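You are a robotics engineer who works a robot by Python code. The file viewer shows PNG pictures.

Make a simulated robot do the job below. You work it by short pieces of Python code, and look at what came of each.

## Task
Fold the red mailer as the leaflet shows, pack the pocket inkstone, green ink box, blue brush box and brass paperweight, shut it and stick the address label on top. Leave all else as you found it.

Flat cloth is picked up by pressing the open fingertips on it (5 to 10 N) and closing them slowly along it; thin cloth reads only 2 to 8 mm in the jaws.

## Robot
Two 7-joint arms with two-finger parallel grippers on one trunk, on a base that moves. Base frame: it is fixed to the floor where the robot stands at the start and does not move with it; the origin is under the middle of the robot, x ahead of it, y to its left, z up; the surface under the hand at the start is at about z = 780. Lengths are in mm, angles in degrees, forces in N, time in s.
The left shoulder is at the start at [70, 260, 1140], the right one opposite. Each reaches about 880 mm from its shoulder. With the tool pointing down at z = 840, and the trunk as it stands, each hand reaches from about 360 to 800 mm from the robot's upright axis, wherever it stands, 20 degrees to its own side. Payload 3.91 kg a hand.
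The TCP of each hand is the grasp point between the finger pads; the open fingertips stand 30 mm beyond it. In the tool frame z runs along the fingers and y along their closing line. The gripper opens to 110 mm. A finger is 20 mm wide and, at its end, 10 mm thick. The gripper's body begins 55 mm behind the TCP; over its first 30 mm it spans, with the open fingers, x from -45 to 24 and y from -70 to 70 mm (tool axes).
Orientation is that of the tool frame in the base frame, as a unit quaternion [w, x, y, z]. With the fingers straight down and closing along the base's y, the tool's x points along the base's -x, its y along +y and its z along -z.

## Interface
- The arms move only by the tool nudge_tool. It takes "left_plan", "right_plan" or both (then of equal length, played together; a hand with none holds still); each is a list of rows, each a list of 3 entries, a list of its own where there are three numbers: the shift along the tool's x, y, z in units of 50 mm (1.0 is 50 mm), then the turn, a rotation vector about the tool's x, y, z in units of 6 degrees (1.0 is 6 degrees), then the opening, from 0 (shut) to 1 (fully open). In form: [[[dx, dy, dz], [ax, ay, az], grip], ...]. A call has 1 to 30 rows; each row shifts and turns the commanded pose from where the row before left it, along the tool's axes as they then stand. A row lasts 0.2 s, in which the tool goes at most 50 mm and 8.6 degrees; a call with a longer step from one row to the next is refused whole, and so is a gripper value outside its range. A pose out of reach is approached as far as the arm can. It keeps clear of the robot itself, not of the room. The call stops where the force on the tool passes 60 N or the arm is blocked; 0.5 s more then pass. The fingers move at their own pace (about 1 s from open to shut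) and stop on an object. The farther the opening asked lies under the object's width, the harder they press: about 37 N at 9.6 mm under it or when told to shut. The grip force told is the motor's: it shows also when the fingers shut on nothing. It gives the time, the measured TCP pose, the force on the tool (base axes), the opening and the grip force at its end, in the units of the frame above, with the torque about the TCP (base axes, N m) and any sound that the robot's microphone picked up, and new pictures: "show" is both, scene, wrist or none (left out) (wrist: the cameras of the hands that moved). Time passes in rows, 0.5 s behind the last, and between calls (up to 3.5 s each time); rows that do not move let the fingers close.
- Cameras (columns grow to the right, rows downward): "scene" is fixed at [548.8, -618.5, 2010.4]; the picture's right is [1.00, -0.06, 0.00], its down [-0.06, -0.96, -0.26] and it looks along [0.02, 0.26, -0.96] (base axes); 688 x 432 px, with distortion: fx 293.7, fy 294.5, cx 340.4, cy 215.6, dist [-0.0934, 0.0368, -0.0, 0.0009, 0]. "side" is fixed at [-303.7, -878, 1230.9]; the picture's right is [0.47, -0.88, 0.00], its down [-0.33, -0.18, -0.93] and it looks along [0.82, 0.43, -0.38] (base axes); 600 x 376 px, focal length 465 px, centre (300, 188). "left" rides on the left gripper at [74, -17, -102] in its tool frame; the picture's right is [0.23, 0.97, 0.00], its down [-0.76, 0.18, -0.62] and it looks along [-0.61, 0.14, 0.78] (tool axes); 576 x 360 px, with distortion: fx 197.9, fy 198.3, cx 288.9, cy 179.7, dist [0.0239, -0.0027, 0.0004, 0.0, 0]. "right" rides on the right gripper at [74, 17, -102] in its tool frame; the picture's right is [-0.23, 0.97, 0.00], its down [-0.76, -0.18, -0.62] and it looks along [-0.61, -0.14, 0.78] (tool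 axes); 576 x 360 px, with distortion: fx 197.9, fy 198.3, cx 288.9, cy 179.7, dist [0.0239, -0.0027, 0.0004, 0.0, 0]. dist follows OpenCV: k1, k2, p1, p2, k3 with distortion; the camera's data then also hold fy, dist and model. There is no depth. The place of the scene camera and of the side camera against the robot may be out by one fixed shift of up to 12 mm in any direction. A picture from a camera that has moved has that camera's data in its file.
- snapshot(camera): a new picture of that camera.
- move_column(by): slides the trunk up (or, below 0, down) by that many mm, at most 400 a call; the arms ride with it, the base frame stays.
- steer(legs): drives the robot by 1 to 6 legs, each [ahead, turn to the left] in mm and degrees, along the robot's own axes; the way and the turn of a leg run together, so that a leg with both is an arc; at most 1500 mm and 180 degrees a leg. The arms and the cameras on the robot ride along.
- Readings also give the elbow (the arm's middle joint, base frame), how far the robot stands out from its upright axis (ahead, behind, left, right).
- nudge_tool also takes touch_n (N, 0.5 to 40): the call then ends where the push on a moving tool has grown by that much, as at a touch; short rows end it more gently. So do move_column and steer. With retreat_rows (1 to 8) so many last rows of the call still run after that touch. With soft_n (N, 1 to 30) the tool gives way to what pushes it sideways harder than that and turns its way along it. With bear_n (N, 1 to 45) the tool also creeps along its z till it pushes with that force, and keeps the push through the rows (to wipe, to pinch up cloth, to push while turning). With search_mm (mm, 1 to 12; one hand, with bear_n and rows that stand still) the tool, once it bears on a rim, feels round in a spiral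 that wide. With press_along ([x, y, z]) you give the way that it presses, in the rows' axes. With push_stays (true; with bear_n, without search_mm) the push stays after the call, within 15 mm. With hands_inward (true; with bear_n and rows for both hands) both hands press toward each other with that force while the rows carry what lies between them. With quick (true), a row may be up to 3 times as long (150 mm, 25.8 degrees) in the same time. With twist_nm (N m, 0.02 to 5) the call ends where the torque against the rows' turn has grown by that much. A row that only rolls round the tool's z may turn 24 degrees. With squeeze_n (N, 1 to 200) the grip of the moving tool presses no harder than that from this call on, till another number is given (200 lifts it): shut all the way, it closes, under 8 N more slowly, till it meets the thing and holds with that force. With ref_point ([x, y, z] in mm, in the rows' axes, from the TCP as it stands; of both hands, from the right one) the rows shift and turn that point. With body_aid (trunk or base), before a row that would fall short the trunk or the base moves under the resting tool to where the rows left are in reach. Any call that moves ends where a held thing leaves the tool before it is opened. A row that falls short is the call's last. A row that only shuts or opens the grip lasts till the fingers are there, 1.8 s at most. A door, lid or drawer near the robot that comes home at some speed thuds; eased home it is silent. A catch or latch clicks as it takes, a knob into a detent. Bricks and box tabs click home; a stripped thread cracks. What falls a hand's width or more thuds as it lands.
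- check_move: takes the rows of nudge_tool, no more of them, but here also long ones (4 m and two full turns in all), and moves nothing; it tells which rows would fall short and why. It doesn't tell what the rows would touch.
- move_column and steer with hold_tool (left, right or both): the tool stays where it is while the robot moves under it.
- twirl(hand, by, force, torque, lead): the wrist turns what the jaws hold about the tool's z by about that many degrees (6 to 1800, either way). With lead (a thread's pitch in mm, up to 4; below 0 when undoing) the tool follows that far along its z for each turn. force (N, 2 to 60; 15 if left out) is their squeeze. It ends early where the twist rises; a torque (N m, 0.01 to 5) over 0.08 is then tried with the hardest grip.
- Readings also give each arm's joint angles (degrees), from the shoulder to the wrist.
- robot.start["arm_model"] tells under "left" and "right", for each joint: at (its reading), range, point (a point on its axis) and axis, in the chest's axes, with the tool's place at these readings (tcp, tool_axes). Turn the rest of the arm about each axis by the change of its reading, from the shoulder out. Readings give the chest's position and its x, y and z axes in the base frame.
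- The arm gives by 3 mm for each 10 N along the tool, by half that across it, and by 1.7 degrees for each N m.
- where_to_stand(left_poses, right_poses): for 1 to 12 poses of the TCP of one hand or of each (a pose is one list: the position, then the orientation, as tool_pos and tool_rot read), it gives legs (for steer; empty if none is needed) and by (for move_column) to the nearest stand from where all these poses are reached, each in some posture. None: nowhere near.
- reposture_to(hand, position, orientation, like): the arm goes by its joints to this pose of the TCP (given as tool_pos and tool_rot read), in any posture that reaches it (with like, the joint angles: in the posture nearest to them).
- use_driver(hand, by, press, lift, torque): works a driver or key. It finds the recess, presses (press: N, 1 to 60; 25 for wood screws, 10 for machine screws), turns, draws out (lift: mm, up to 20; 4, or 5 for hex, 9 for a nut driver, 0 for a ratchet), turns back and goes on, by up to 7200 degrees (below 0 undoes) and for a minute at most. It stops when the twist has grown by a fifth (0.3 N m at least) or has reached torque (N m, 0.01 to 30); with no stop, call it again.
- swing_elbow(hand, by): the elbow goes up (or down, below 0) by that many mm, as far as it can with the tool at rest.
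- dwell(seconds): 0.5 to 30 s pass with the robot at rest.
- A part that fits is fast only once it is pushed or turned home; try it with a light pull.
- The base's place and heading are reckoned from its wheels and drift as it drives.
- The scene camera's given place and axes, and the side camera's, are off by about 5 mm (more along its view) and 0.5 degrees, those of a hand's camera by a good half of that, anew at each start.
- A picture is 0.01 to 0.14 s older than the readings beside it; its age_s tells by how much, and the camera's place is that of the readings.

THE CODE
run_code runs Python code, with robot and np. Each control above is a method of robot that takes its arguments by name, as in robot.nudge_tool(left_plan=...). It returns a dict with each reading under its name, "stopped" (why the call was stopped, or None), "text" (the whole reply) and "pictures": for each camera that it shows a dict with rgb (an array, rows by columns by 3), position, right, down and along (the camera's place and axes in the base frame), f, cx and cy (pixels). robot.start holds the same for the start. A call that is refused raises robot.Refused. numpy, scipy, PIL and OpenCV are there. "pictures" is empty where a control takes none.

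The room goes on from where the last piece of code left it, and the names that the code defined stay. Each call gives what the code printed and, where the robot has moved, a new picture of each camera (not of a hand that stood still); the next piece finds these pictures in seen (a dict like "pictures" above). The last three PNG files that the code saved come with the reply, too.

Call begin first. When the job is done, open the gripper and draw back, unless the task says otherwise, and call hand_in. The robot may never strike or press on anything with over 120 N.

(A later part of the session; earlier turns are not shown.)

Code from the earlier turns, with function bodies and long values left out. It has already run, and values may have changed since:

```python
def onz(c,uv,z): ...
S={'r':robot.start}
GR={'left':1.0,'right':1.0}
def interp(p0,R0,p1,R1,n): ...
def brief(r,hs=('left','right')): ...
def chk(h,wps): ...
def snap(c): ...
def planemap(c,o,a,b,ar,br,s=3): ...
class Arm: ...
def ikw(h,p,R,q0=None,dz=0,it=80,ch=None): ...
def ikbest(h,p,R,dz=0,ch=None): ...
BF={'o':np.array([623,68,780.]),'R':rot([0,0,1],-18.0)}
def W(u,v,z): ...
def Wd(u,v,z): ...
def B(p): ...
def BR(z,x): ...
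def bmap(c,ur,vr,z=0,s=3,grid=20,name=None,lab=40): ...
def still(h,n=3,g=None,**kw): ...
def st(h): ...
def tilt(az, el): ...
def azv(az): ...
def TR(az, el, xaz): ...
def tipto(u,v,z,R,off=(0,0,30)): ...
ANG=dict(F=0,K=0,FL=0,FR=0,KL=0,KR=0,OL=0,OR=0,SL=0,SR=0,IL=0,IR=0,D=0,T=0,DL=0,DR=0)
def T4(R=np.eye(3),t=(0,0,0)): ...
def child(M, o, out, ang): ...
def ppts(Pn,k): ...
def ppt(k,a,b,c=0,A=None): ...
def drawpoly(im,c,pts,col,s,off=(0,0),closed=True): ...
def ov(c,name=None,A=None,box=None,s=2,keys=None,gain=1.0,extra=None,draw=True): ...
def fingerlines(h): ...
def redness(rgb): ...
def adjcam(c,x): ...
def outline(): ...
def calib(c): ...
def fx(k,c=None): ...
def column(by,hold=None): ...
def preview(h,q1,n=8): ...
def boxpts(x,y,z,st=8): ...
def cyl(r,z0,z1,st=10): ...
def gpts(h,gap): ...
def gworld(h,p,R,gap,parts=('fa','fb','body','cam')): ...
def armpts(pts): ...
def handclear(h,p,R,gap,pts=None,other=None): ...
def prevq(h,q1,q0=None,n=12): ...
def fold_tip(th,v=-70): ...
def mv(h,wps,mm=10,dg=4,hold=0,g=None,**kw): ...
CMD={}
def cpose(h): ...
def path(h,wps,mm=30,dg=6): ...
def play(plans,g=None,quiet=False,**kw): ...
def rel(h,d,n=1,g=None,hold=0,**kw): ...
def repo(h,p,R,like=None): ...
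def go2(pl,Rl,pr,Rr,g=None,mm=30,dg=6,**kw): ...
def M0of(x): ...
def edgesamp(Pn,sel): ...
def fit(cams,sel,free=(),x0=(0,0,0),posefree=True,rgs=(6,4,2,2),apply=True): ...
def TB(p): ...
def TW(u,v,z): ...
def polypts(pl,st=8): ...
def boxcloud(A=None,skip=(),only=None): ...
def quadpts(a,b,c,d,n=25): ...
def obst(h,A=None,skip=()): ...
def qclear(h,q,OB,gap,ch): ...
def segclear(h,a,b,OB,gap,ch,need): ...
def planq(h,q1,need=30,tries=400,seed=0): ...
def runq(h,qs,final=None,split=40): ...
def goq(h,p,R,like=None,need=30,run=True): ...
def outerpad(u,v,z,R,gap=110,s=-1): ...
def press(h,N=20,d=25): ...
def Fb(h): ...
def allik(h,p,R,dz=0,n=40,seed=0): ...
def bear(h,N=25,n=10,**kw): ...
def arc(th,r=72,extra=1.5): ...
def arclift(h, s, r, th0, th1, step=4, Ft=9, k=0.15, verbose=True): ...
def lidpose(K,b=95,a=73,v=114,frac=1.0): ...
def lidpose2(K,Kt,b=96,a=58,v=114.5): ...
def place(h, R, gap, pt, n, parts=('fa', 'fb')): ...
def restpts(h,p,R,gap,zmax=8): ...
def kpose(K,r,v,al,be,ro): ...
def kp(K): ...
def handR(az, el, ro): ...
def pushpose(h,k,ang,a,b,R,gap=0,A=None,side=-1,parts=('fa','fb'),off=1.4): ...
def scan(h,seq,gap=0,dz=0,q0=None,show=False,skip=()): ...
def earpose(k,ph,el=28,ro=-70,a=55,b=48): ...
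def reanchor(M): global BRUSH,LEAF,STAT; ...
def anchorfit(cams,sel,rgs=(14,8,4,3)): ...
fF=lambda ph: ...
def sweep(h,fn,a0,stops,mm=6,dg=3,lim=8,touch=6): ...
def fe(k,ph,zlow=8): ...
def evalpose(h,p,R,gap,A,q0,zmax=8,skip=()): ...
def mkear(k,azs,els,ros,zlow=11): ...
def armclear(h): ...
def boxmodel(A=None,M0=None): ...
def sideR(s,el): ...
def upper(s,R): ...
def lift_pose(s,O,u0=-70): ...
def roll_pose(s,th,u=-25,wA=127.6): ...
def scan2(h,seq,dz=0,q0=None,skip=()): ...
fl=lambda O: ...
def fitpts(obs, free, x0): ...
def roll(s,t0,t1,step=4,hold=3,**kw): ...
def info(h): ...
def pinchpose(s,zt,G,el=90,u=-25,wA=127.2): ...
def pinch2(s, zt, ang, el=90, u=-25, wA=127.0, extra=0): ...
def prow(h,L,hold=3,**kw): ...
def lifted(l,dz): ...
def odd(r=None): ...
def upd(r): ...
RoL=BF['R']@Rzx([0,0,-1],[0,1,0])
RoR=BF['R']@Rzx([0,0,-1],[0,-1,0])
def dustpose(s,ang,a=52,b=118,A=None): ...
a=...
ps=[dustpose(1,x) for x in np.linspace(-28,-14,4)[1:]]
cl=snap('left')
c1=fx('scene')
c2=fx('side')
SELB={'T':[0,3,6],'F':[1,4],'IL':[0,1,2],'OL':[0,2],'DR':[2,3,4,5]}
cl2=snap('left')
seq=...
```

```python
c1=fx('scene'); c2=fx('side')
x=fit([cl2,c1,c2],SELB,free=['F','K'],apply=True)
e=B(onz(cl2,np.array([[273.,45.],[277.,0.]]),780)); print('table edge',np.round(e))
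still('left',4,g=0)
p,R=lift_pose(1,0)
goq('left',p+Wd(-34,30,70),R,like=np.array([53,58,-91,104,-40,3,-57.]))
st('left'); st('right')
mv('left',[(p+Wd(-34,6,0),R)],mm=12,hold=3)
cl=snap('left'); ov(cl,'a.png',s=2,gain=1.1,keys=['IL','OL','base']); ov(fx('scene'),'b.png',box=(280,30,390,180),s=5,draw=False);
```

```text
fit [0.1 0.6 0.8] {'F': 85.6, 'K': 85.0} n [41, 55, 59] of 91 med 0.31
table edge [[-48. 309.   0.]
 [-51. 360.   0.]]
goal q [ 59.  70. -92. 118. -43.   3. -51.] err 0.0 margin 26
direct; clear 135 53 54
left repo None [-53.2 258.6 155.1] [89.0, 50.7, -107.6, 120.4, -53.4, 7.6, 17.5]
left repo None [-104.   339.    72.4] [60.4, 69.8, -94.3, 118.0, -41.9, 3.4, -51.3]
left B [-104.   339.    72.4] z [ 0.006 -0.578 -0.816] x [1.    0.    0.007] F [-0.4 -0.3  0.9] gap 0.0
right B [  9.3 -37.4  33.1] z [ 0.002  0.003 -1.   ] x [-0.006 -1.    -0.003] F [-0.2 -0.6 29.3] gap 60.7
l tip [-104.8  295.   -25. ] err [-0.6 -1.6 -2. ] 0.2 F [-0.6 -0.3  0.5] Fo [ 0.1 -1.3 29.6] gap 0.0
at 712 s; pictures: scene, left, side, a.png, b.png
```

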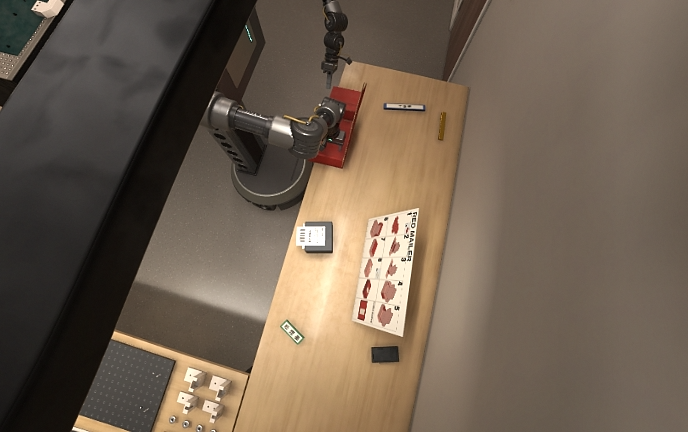

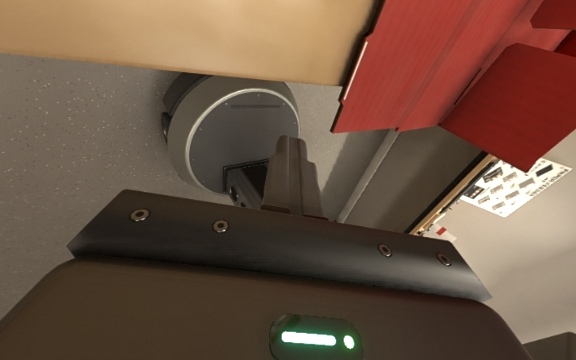

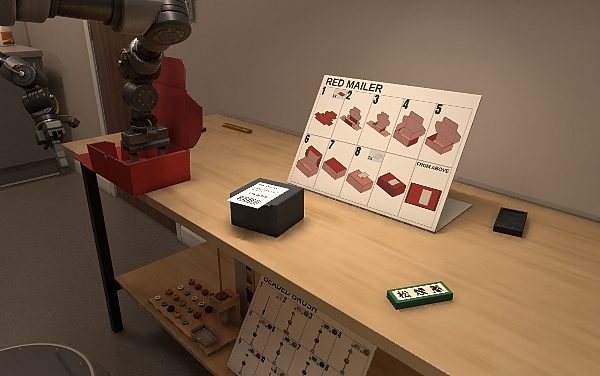

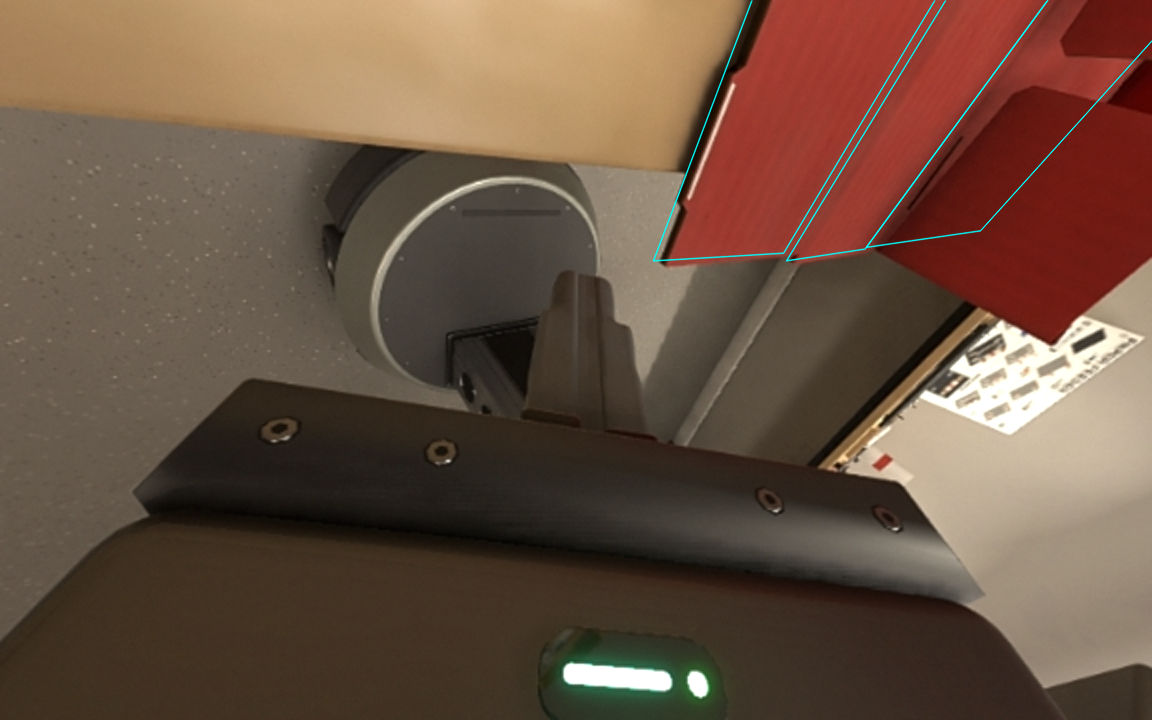

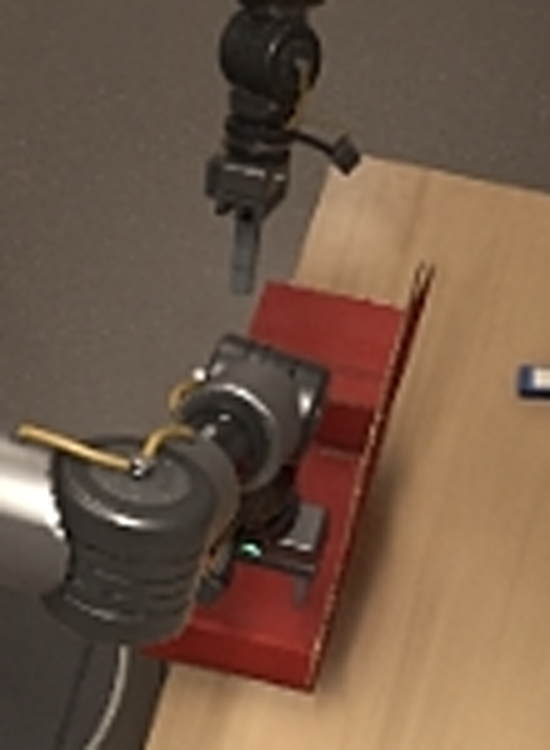

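```python
p,R=lift_pose(1,0)
mv('left',[(p+Wd(0,3,0),R)],mm=6,hold=2,touch_n=8)
a=sweep('left',lambda O:lift_pose(1,O),0,[8,16,28,40],mm=7,dg=3,lim=9,touch=None)
print(a)
ov(snap('left'),'a.png',A={'OL':a or 0},s=2,gain=1.1,keys=['IL','OL','base']); ov(fx('scene'),'b.png',box=(280,30,390,180),s=5,draw=False);
```

```text
l tip [-70.8 294.7 -23. ] err [-0.7  1.1 -0. ] 0.2 F [ 0.1 -0.9  0. ] Fo [-0.1 -1.1 29. ] gap 0.0 
l tip [-70.7 291.1   1.8] err [-0.7  2.   0.8] 0.6 F [-1.4  5.9  0.8] Fo [ 0.8 -3.2 29.6] gap 0.0 
l tip [-67.1 282.6  26.2] err [ 0.2 -1.4  1.4] 0.6 F [-3.   0.9  0.3] Fo [ 1.  -2.4 29.3] gap 0.0 
l tip [-50.5 268.6  58.3] err [-0.6 -0.6 -0.6] 0.7 F [-1.1  0.9  0.2] Fo [-0.2 -2.1 29.4] gap 0.0 
l tip [-31.1 246.4  90.2] err [ 1.4 -1.5  0.3] 0.5 F [-1.6 -0.4 -0.6] Fo [ 0.9 -1.3 29.3] gap 0.0 
40
at 721 s; pictures: scene, left, side, a.png, b.png
```

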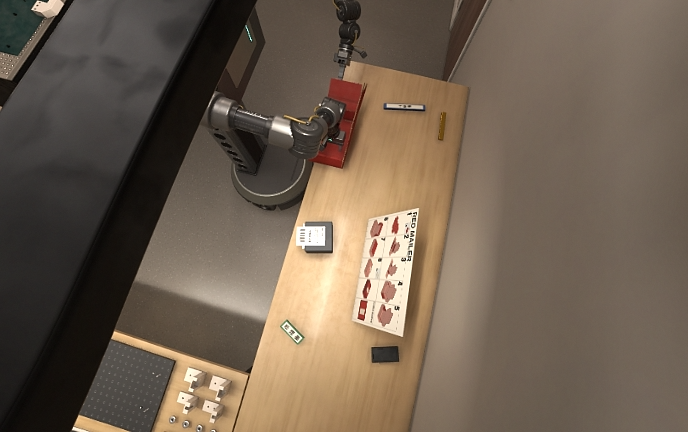

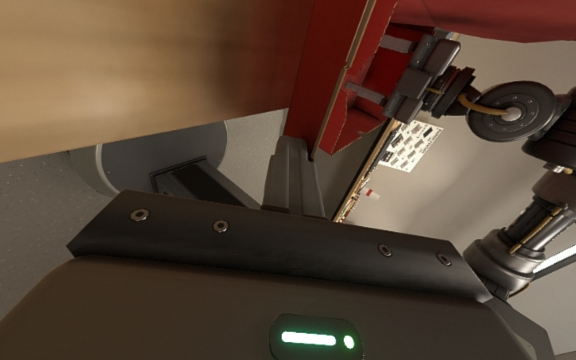

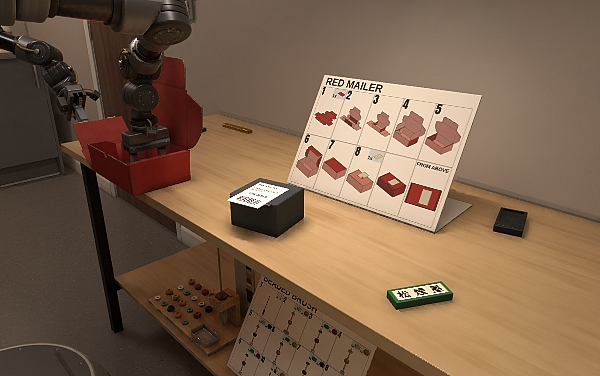

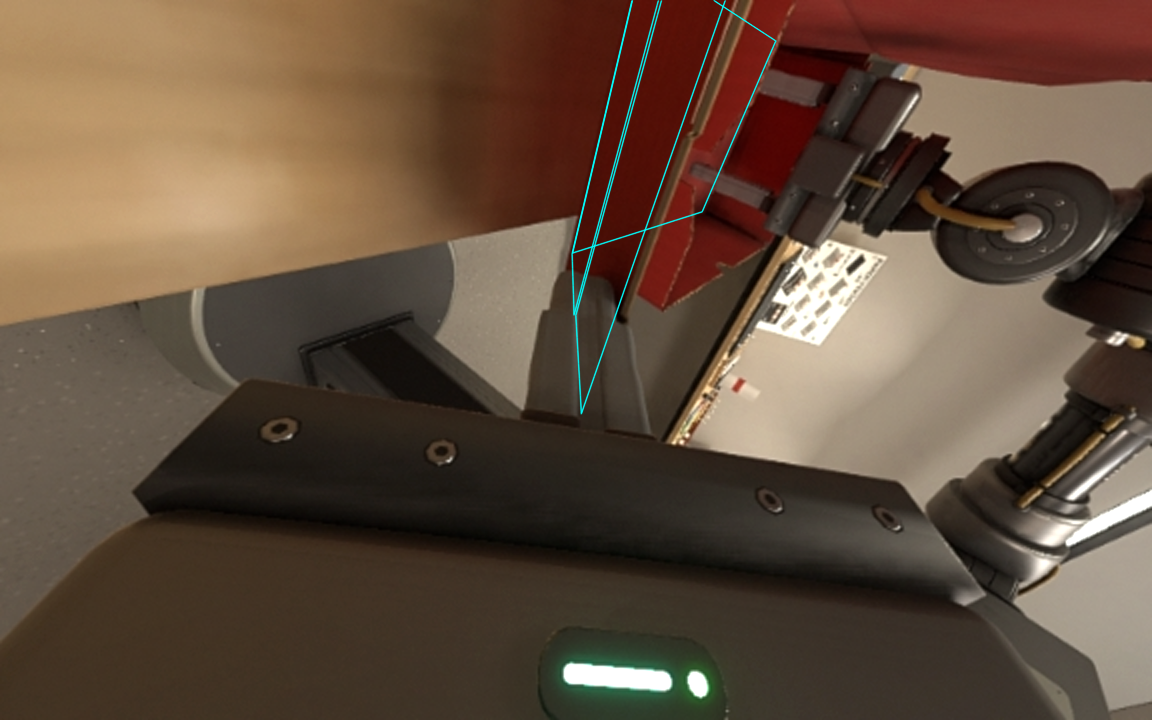

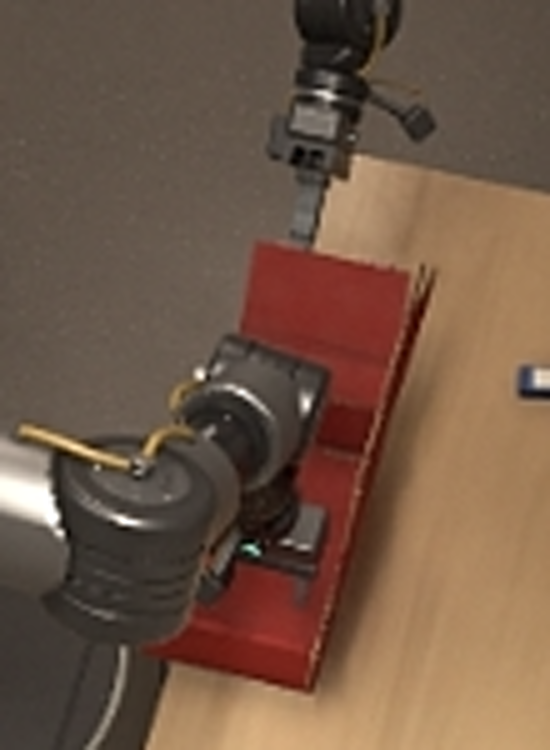

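```python
a=sweep('left',lambda O:lift_pose(1,O),40,[55,70,82,90],mm=7,dg=3,lim=9,touch=None)
print(a)
if a==90:
    t=90
    for t1 in [105,120,135,150,165]:
        A=roll(1,t,t1); t=t1
        if np.linalg.norm(Fb('left'))>10 or S['r']['stopped']: break
    print(t)
ov(snap('left'),'a.png',A=A,s=2,gain=1.1,keys=['IL','OL','base']); ov(fx('scene'),'b.png',box=(280,50,390,200),s=5,draw=False); ov(fx('side'),'c.png',box=(30,20,330,240),s=3,draw=False);
```

```text
l tip [-25.5 215.4 111.1] err [-0.5 -1.9 -2.4] 0.5 F [-0.4  0.8  0.4] Fo [ 1.4 -1.9 29.1] gap 0.0 
l tip [-24.3 180.5 124.5] err [ 0.8 -0.1 -0.9] 0.5 F [-0.5  1.2  0.6] Fo [ 1.7 -0.9 28.6] gap 0.0 
l tip [-25.6 150.1 126.2] err [-0.5 -0.7 -1.2] 0.4 F [0.1 1.3 0.7] Fo [ 1.2 -1.2 29.8] gap 0.0 
l tip [-23.4 130.6 126. ] err [ 1.8 -1.1 -1.5] 0.3 F [ 1.2  0.6 -0.9] Fo [ 1.  -2.4 28.6] gap 0.0 
90
105 err [-0.4 -0.6 -1.2] F [1.4 1.4 1.6] Fo [ 0.1 -1.6 29.4] gap 23.1 grip None 
120 err [ 0.2 -0.9 -0.8] F [1.2 0.6 3.5] Fo [ 1.  -0.9 29.2] gap 38.5 grip None 
135 err [-1.3 -0.2 -1.7] F [-0.7  2.6  1.8] Fo [ 1.8 -1.6 29.3] gap 50.4 grip None 
150 err [-0.4 -1.4 -3. ] F [-1.   0.9  2.6] Fo [ 0.9 -1.2 28.3] gap 62.6 grip None 
165 err [ 1.  -1.1  0.6] F [-0.1  2.7  3.6] Fo [ 1.7 -1.9 29.1] gap 59.8 grip None 
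165
at 734 s; pictures: scene, left, side, a.png, b.png, c.png
```

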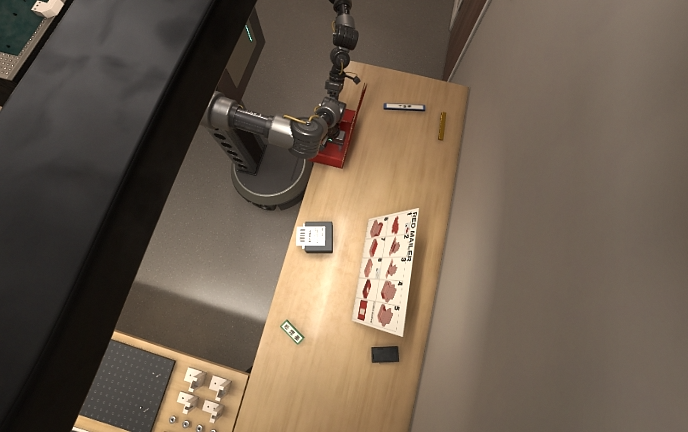

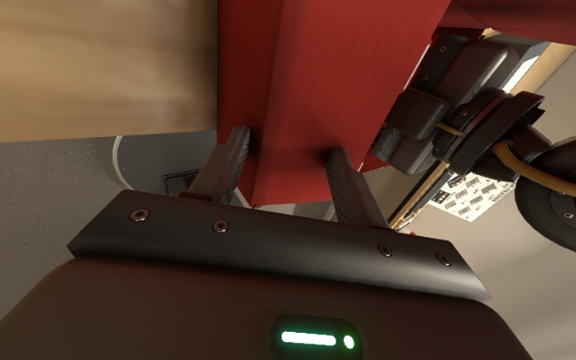

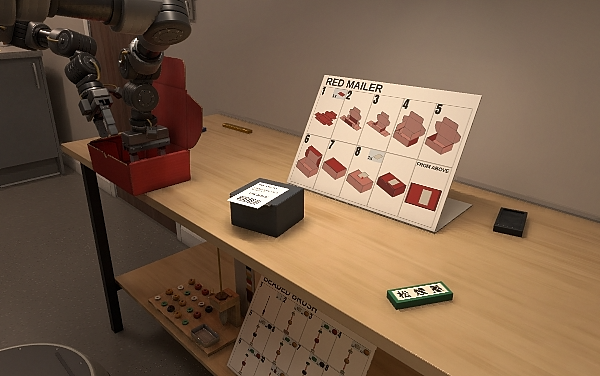

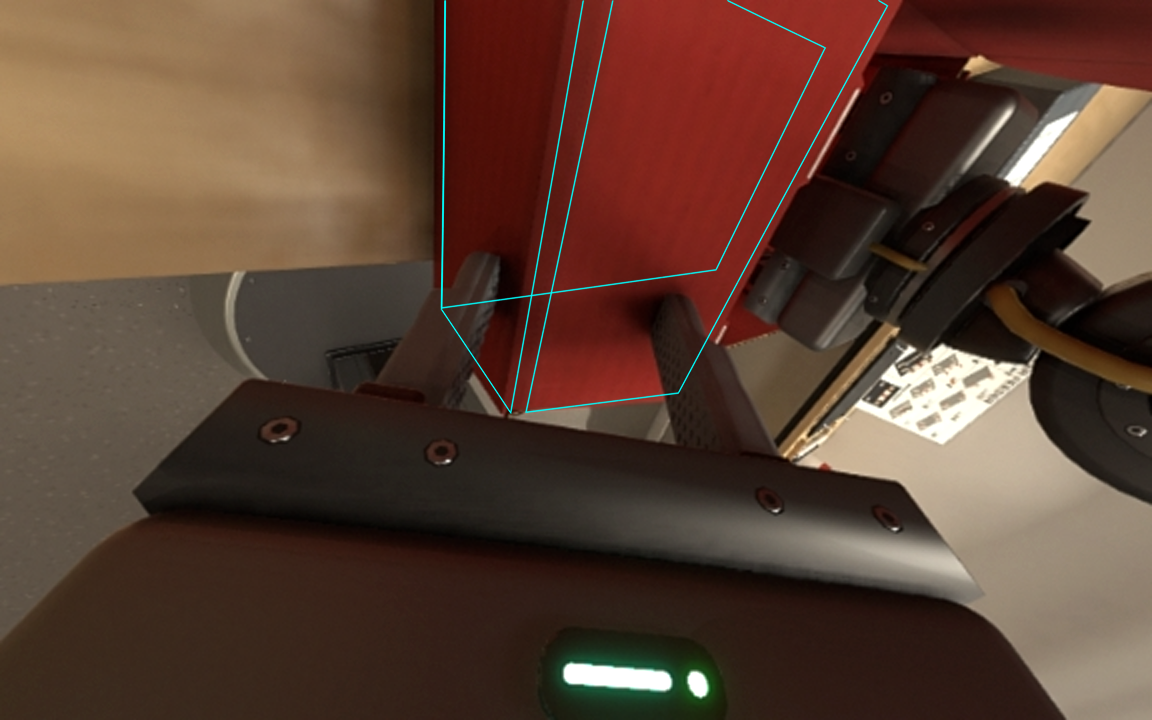

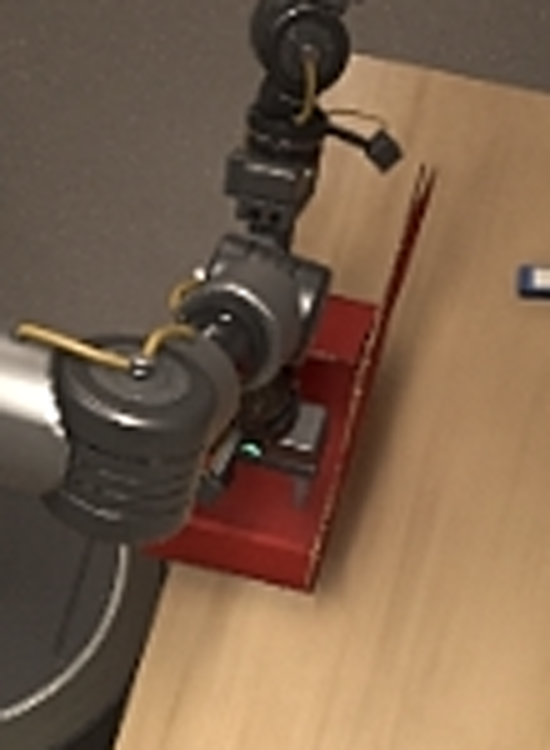

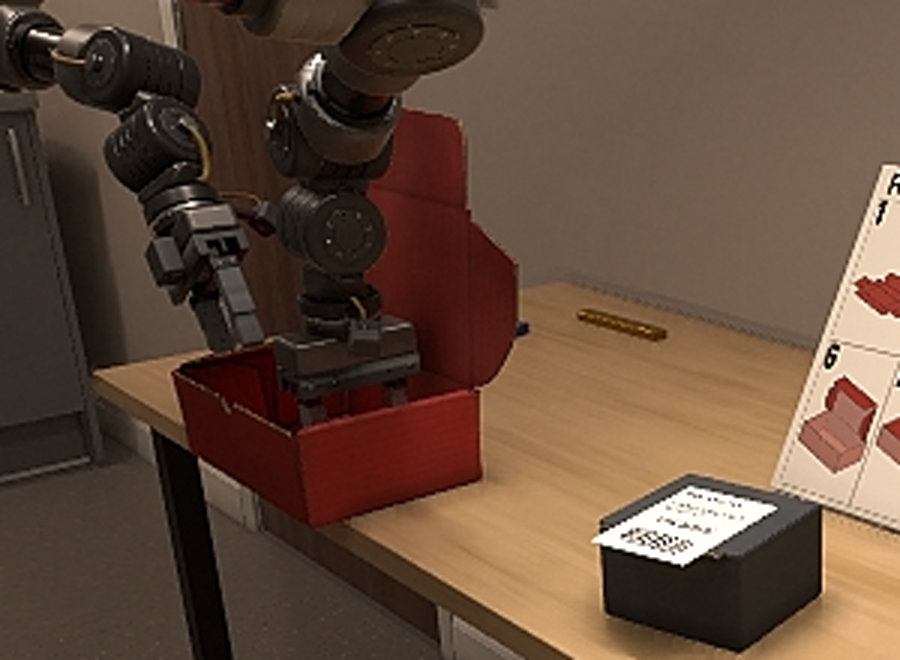

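```python
ok=True
for t1 in [177,189,201,213,225,235,243]:
    A=roll(1,t,t1); t=t1
    if np.linalg.norm(Fb('left'))>12 or S['r']['stopped']: ok=False; break
print(t,ok)
if ok:
    p,R,G=pinch2(1,38,24,93)
    prow('left',[(a,b,g) for (a,b),g in zip(interp(*cpose('left'),p,R,5),np.linspace(GR['left']*110,G,6)[1:])])
ov(snap('left'),'a.png',A=A,s=2,gain=1.3,draw=False); ov(fx('side'),'c.png',box=(30,20,330,240),s=3,draw=False);
```

```text
177 err [ 0.4 -0.5 -0.5] F [-0.1  2.1  2.4] Fo [ 0.7 -1.8 28.4] gap 60.3 grip None 
189 err [-0.6  0.3 -0.4] F [-0.5  2.9  3.5] Fo [ 1.1 -1.4 28.7] gap 58.6 grip None 
201 err [ 0.2  0.5 -0.4] F [1.  2.7 3.2] Fo [ 1.1 -1.2 29.1] gap 54.5 grip None 
213 err [ 0.   0.5 -0. ] F [0.2 2.2 3.8] Fo [ 0.4 -1.3 28.6] gap 49.9 grip None 
225 err [ 0.   0.2 -0.5] F [-0.   3.3  3. ] Fo [ 1.2 -1.5 27.8] gap 44.3 grip None 
235 err [-0.3  0.   0.3] F [-0.2  1.9  4.4] Fo [ 1.1 -2.1 29.2] gap 38.2 grip None 
243 err [ 1.4  1.2 -0.1] F [-0.4  1.8  4.6] Fo [ 1.1 -0.9 28.1] gap 32.7 grip None 
243 True
l tip [-24.7 113.8  37.3] F [0.2 5.7 1.6] Fo [ 1.4 -1.4 28.8] gap 33.3 grip 4.3
at 745 s; pictures: scene, left, side, a.png, c.png
```

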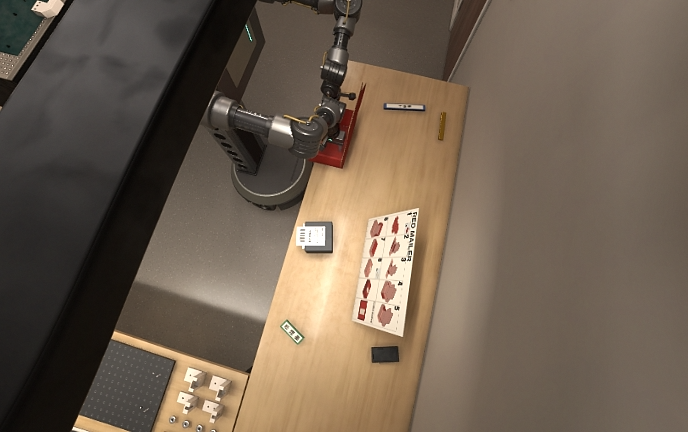

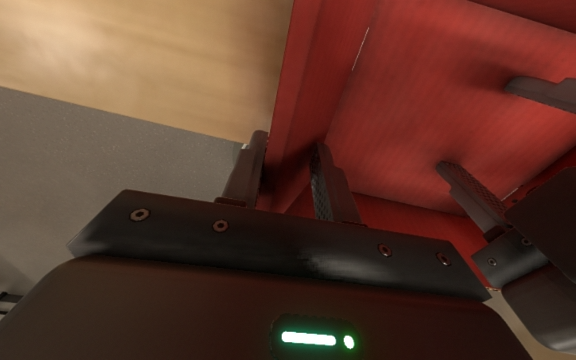

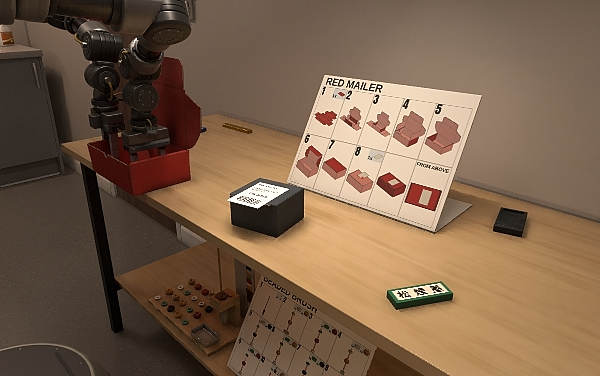

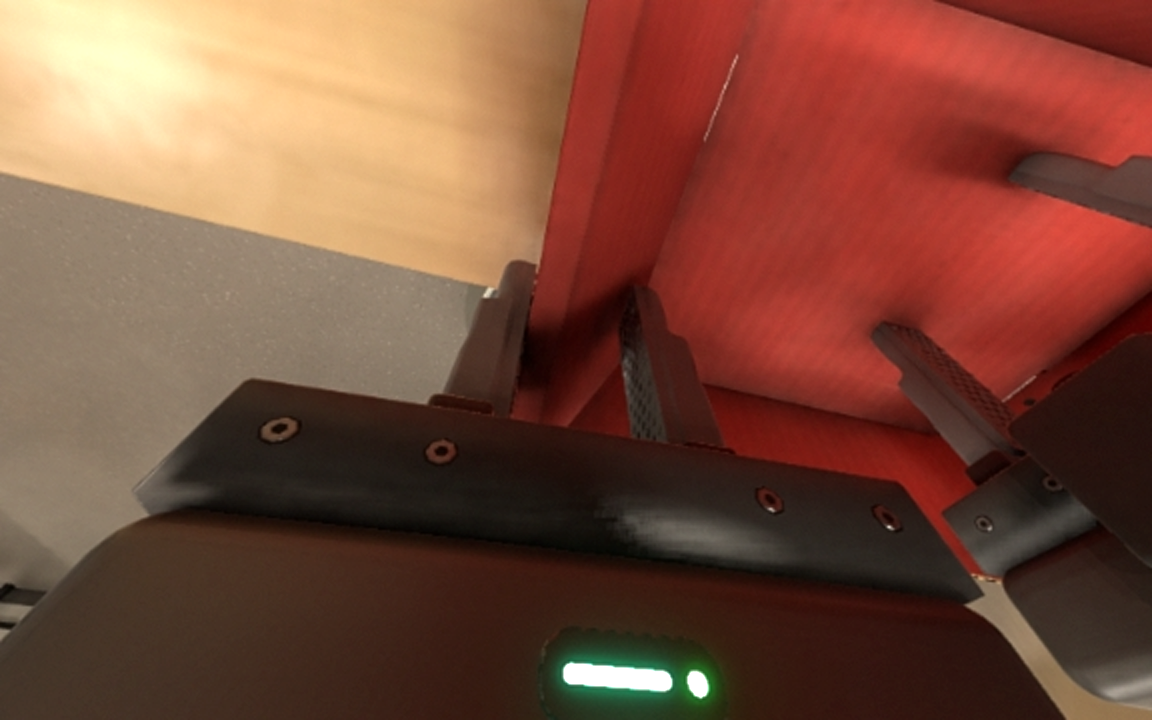

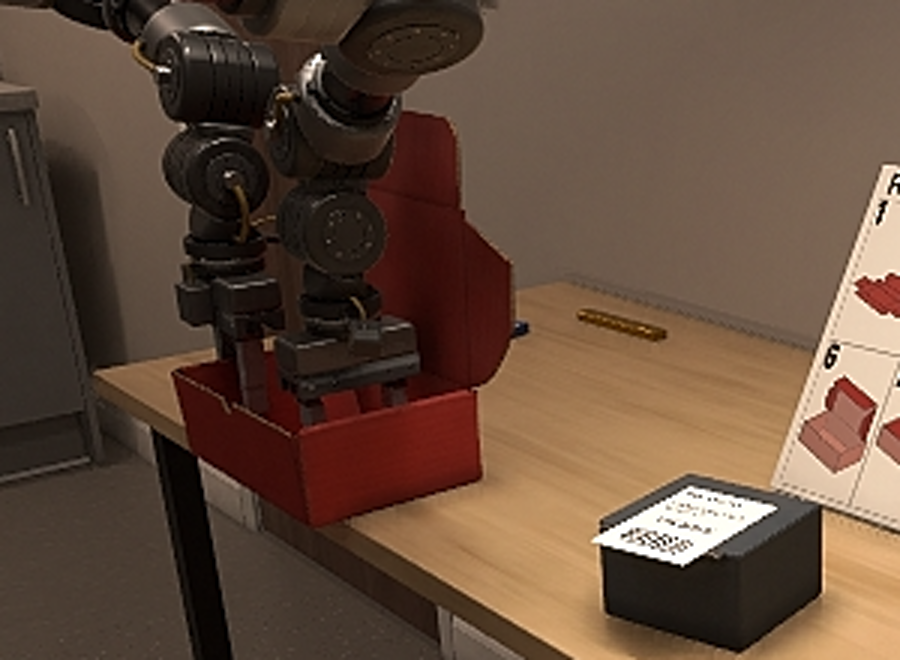

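```python
wA=128.0
prow('left',[pinch2(1,z,a,93,wA=wA) for z,a in zip(np.linspace(38,16,8)[1:],np.linspace(24,22,8)[1:])])
seq=[(16,92.5,0,0),(11,91.5,1,0),(6,90.5,2.5,0),(3.5,90.3,4,1),(1.2,90,5,2.5),(0,90,5.5,5)]
for a,e,dz,ex in seq:
    l=lifted(pinch2(1,16,a,e,wA=wA,extra=ex),dz)
    prow('left',[(a_,b_,g_) for (a_,b_),g_ in zip(interp(*cpose('left'),l[0],l[1],3),np.linspace(GR['left']*110,l[2],4)[1:])],hold=4); print('   cmd gap',round(GR['left']*110,1))
    if np.linalg.norm(Fb('left'))>16: break
ov(snap('left'),'c.png',s=2,draw=False,gain=1.5);
```

```text
l tip [-23.6 110.1  15.3] F [0.  2.1 3.7] Fo [ 2.4 -1.2 28.1] gap 41.9 grip 2.5  
l tip [-24.7 113.5  15.4] F [-0.1  0.2  0.7] Fo [ 1.8 -0.8 28.8] gap 33.5 grip 4.5  
   cmd gap 32.3
l tip [-24.6 114.9  16.1] F [-1.1 -0.1  2.7] Fo [ 2.6 -0.6 28.7] gap 27.5 grip 12.1  
   cmd gap 24.7
l tip [-25.  118.3  16.2] F [ 1.  -0.5  0.2] Fo [ 1.5  0.3 29.5] gap 20.4 grip 10.6  
   cmd gap 17.4
l tip [-25.2 119.5  16. ] F [ 0.6  1.3 -3.1] Fo [ 1.3 -1.3 29.4] gap 17.6 grip 16.2  
   cmd gap 13.1
l tip [-24.7 123.8  18.4] F [ 0.4  3.7 -3.9] Fo [ 0.4 -1.8 29.9] gap 10.0 grip 5.8  
   cmd gap 8.4
l tip [-24.7 124.3  18.5] F [ 1.5  2.9 -4. ] Fo [-0.2 -2.1 30.6] gap 8.9 grip 17.2  
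   cmd gap 4.5
at 756 s; pictures: scene, left, side, c.png
```

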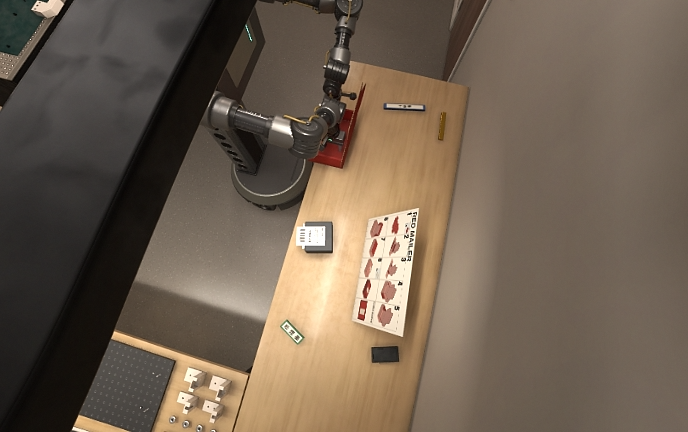

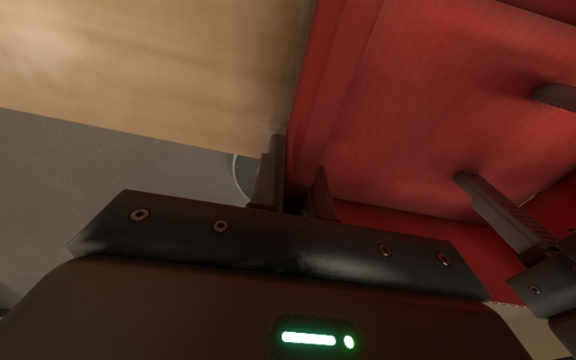

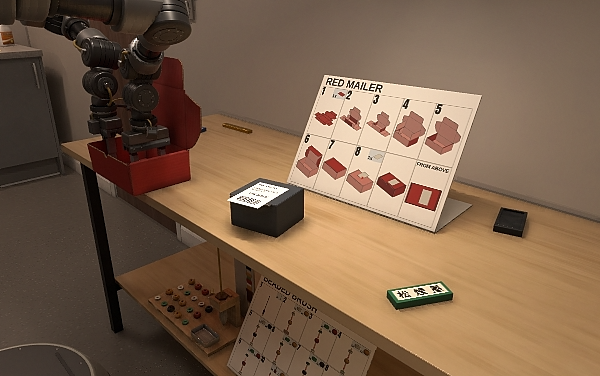

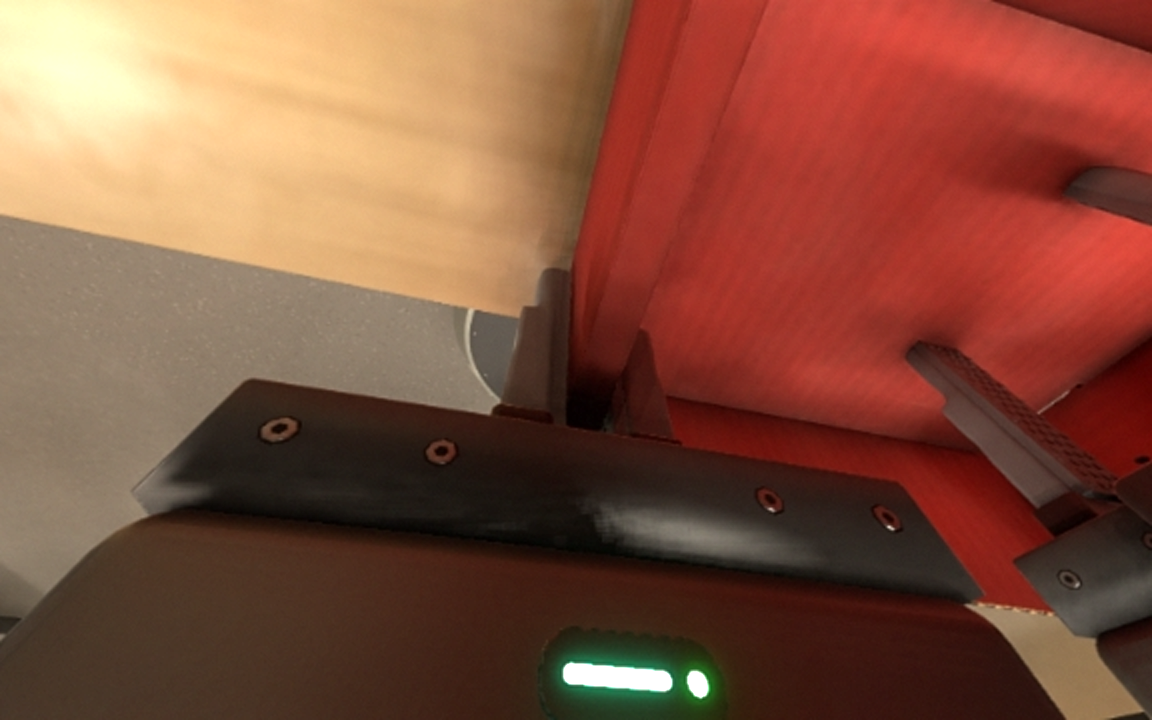

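```python
l=lifted(pinch2(1,16,0,90,wA=wA,extra=5),-1)
prow('left',[(a_,b_,l[2]) for (a_,b_) in interp(*cpose('left'),l[0],l[1],4)],hold=4)
for G in [8,11,14]:
    still('left',5,g=G/110); info('left')
ov(snap('left'),'c.png',s=2,draw=False,gain=1.5);
```

```text
l tip [-24.7 124.4  18.3] F [-0.2  4.3 14.2] Fo [ 1.7 -2.  29.3] gap 9.0 grip 17.3  
l tip [-24.6 124.3  18.3] F [1.1 1.8 0.7] Fo [ 0.1 -1.6 29.2] gap 9.4 grip 4.5  
   >> 761.0 ['heard: click, click']
l tip [-24.5 124.1  18.2] F [0.  0.9 0.1] Fo [-0.1 -1.2 29.4] gap 10.6 grip 0.1 ['heard: click, click'] 
l tip [-24.9 123.8  18.1] F [ 0.3  0.1 -0.3] Fo [-0.2 -1.5 29.8] gap 13.5 grip 0.0
at 762 s; pictures: scene, left, side, c.png
```

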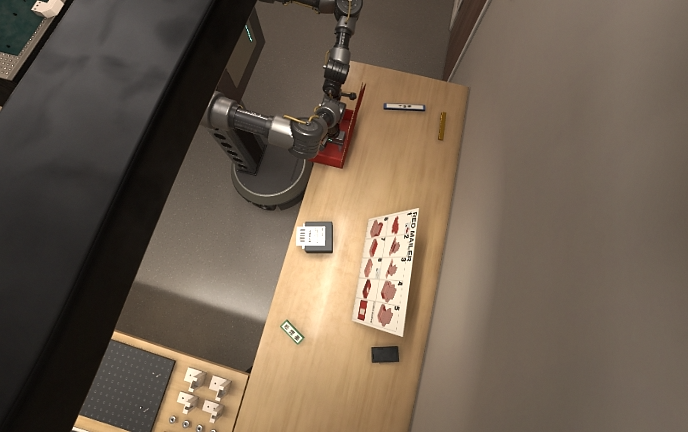

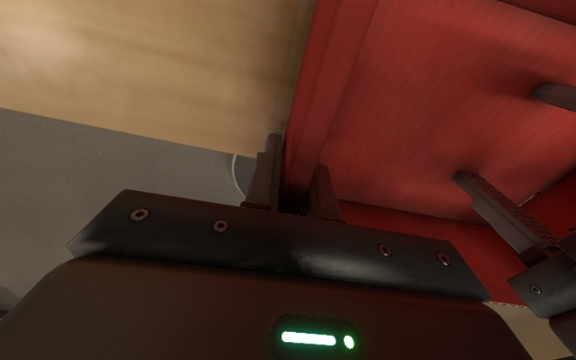

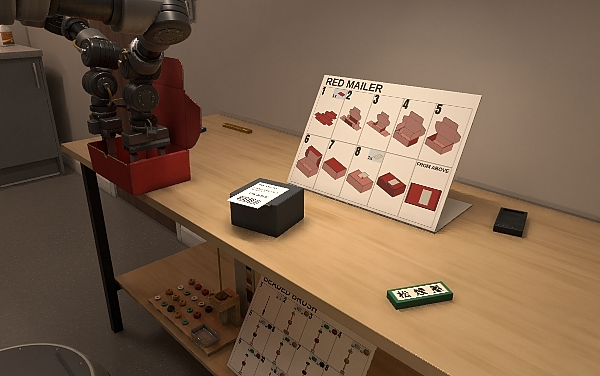

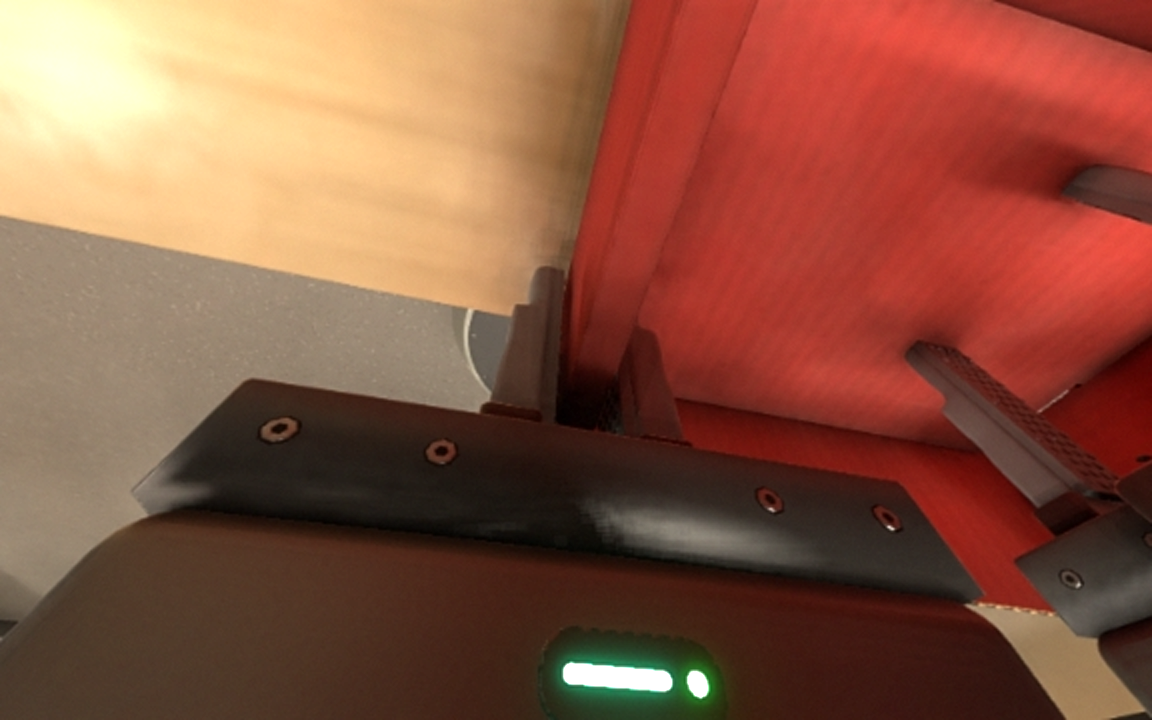

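```python
ANG.update(OL=90,SL=90,IL=90)
CMD.pop('right',None)
rel('right',(0,0,25),n=3,hold=2); CMD.pop('right',None)
mv('right',[(W(0,-45,100),RoR),(W(-15,-70,215),RoR)],mm=25,hold=1)
cr=snap('right')
CMD.pop('left',None)
still('left',5,g=6.5/110); info('left')
for k in range(3):
    rel('left',(22,0,0),n=5,hold=1); info('left')
    if np.linalg.norm(Fb('left'))>8: break
still('left',4,g=36/110)
rel('left',(0,0,110),n=5); rel('left',(-50,20,70),n=4,hold=2); info('left')
BF['o']=W(22*(k+1),0,0)
cl=snap('left'); cr=snap('right'); c1=fx('scene'); c2=fx('side')
ov(cl,'a.png',s=2,gain=1.3); ov(cr,'b.png',s=2,gain=1.3); ov(c2,'c.png',box=(30,20,330,240),s=3);
```

```text
SHORT []
r tip [-15.6 -68.8 184.9] err [-0.7  1.1 -0.1] 0.2 F [-0.   0.1 -0.2] Fo [ 0.3 -0.4  0.1] gap 60.6 
l tip [-23.7 123.1  17.3] F [0.  0.9 0.3] Fo [ 0.2 -1.   0.5] gap 9.2 grip 10.9  
l tip [ -4.6 123.5  17.9] F [-0.1  0.8  0.4] Fo [-1.1 -0.2  0.2] gap 9.2 grip 10.8  
l tip [ 18.5 123.4  16.9] F [-0.3 -0.2  0.5] Fo [ 0.4  0.4 -0.1] gap 9.3 grip 11.1  
l tip [ 40.9 122.9  17.4] F [-0.8 -1.  -0.2] Fo [-0.4  0.2  0.1] gap 9.3 grip 10.4  
l tip [ -8.4 142.1 199.7] F [-0.2  0.   1. ] Fo [ 0.1 -0.6 -0.8] gap 36.3 grip 0.0
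at 776 s; pictures: scene, right, left, side, a.png, b.png, c.png
```

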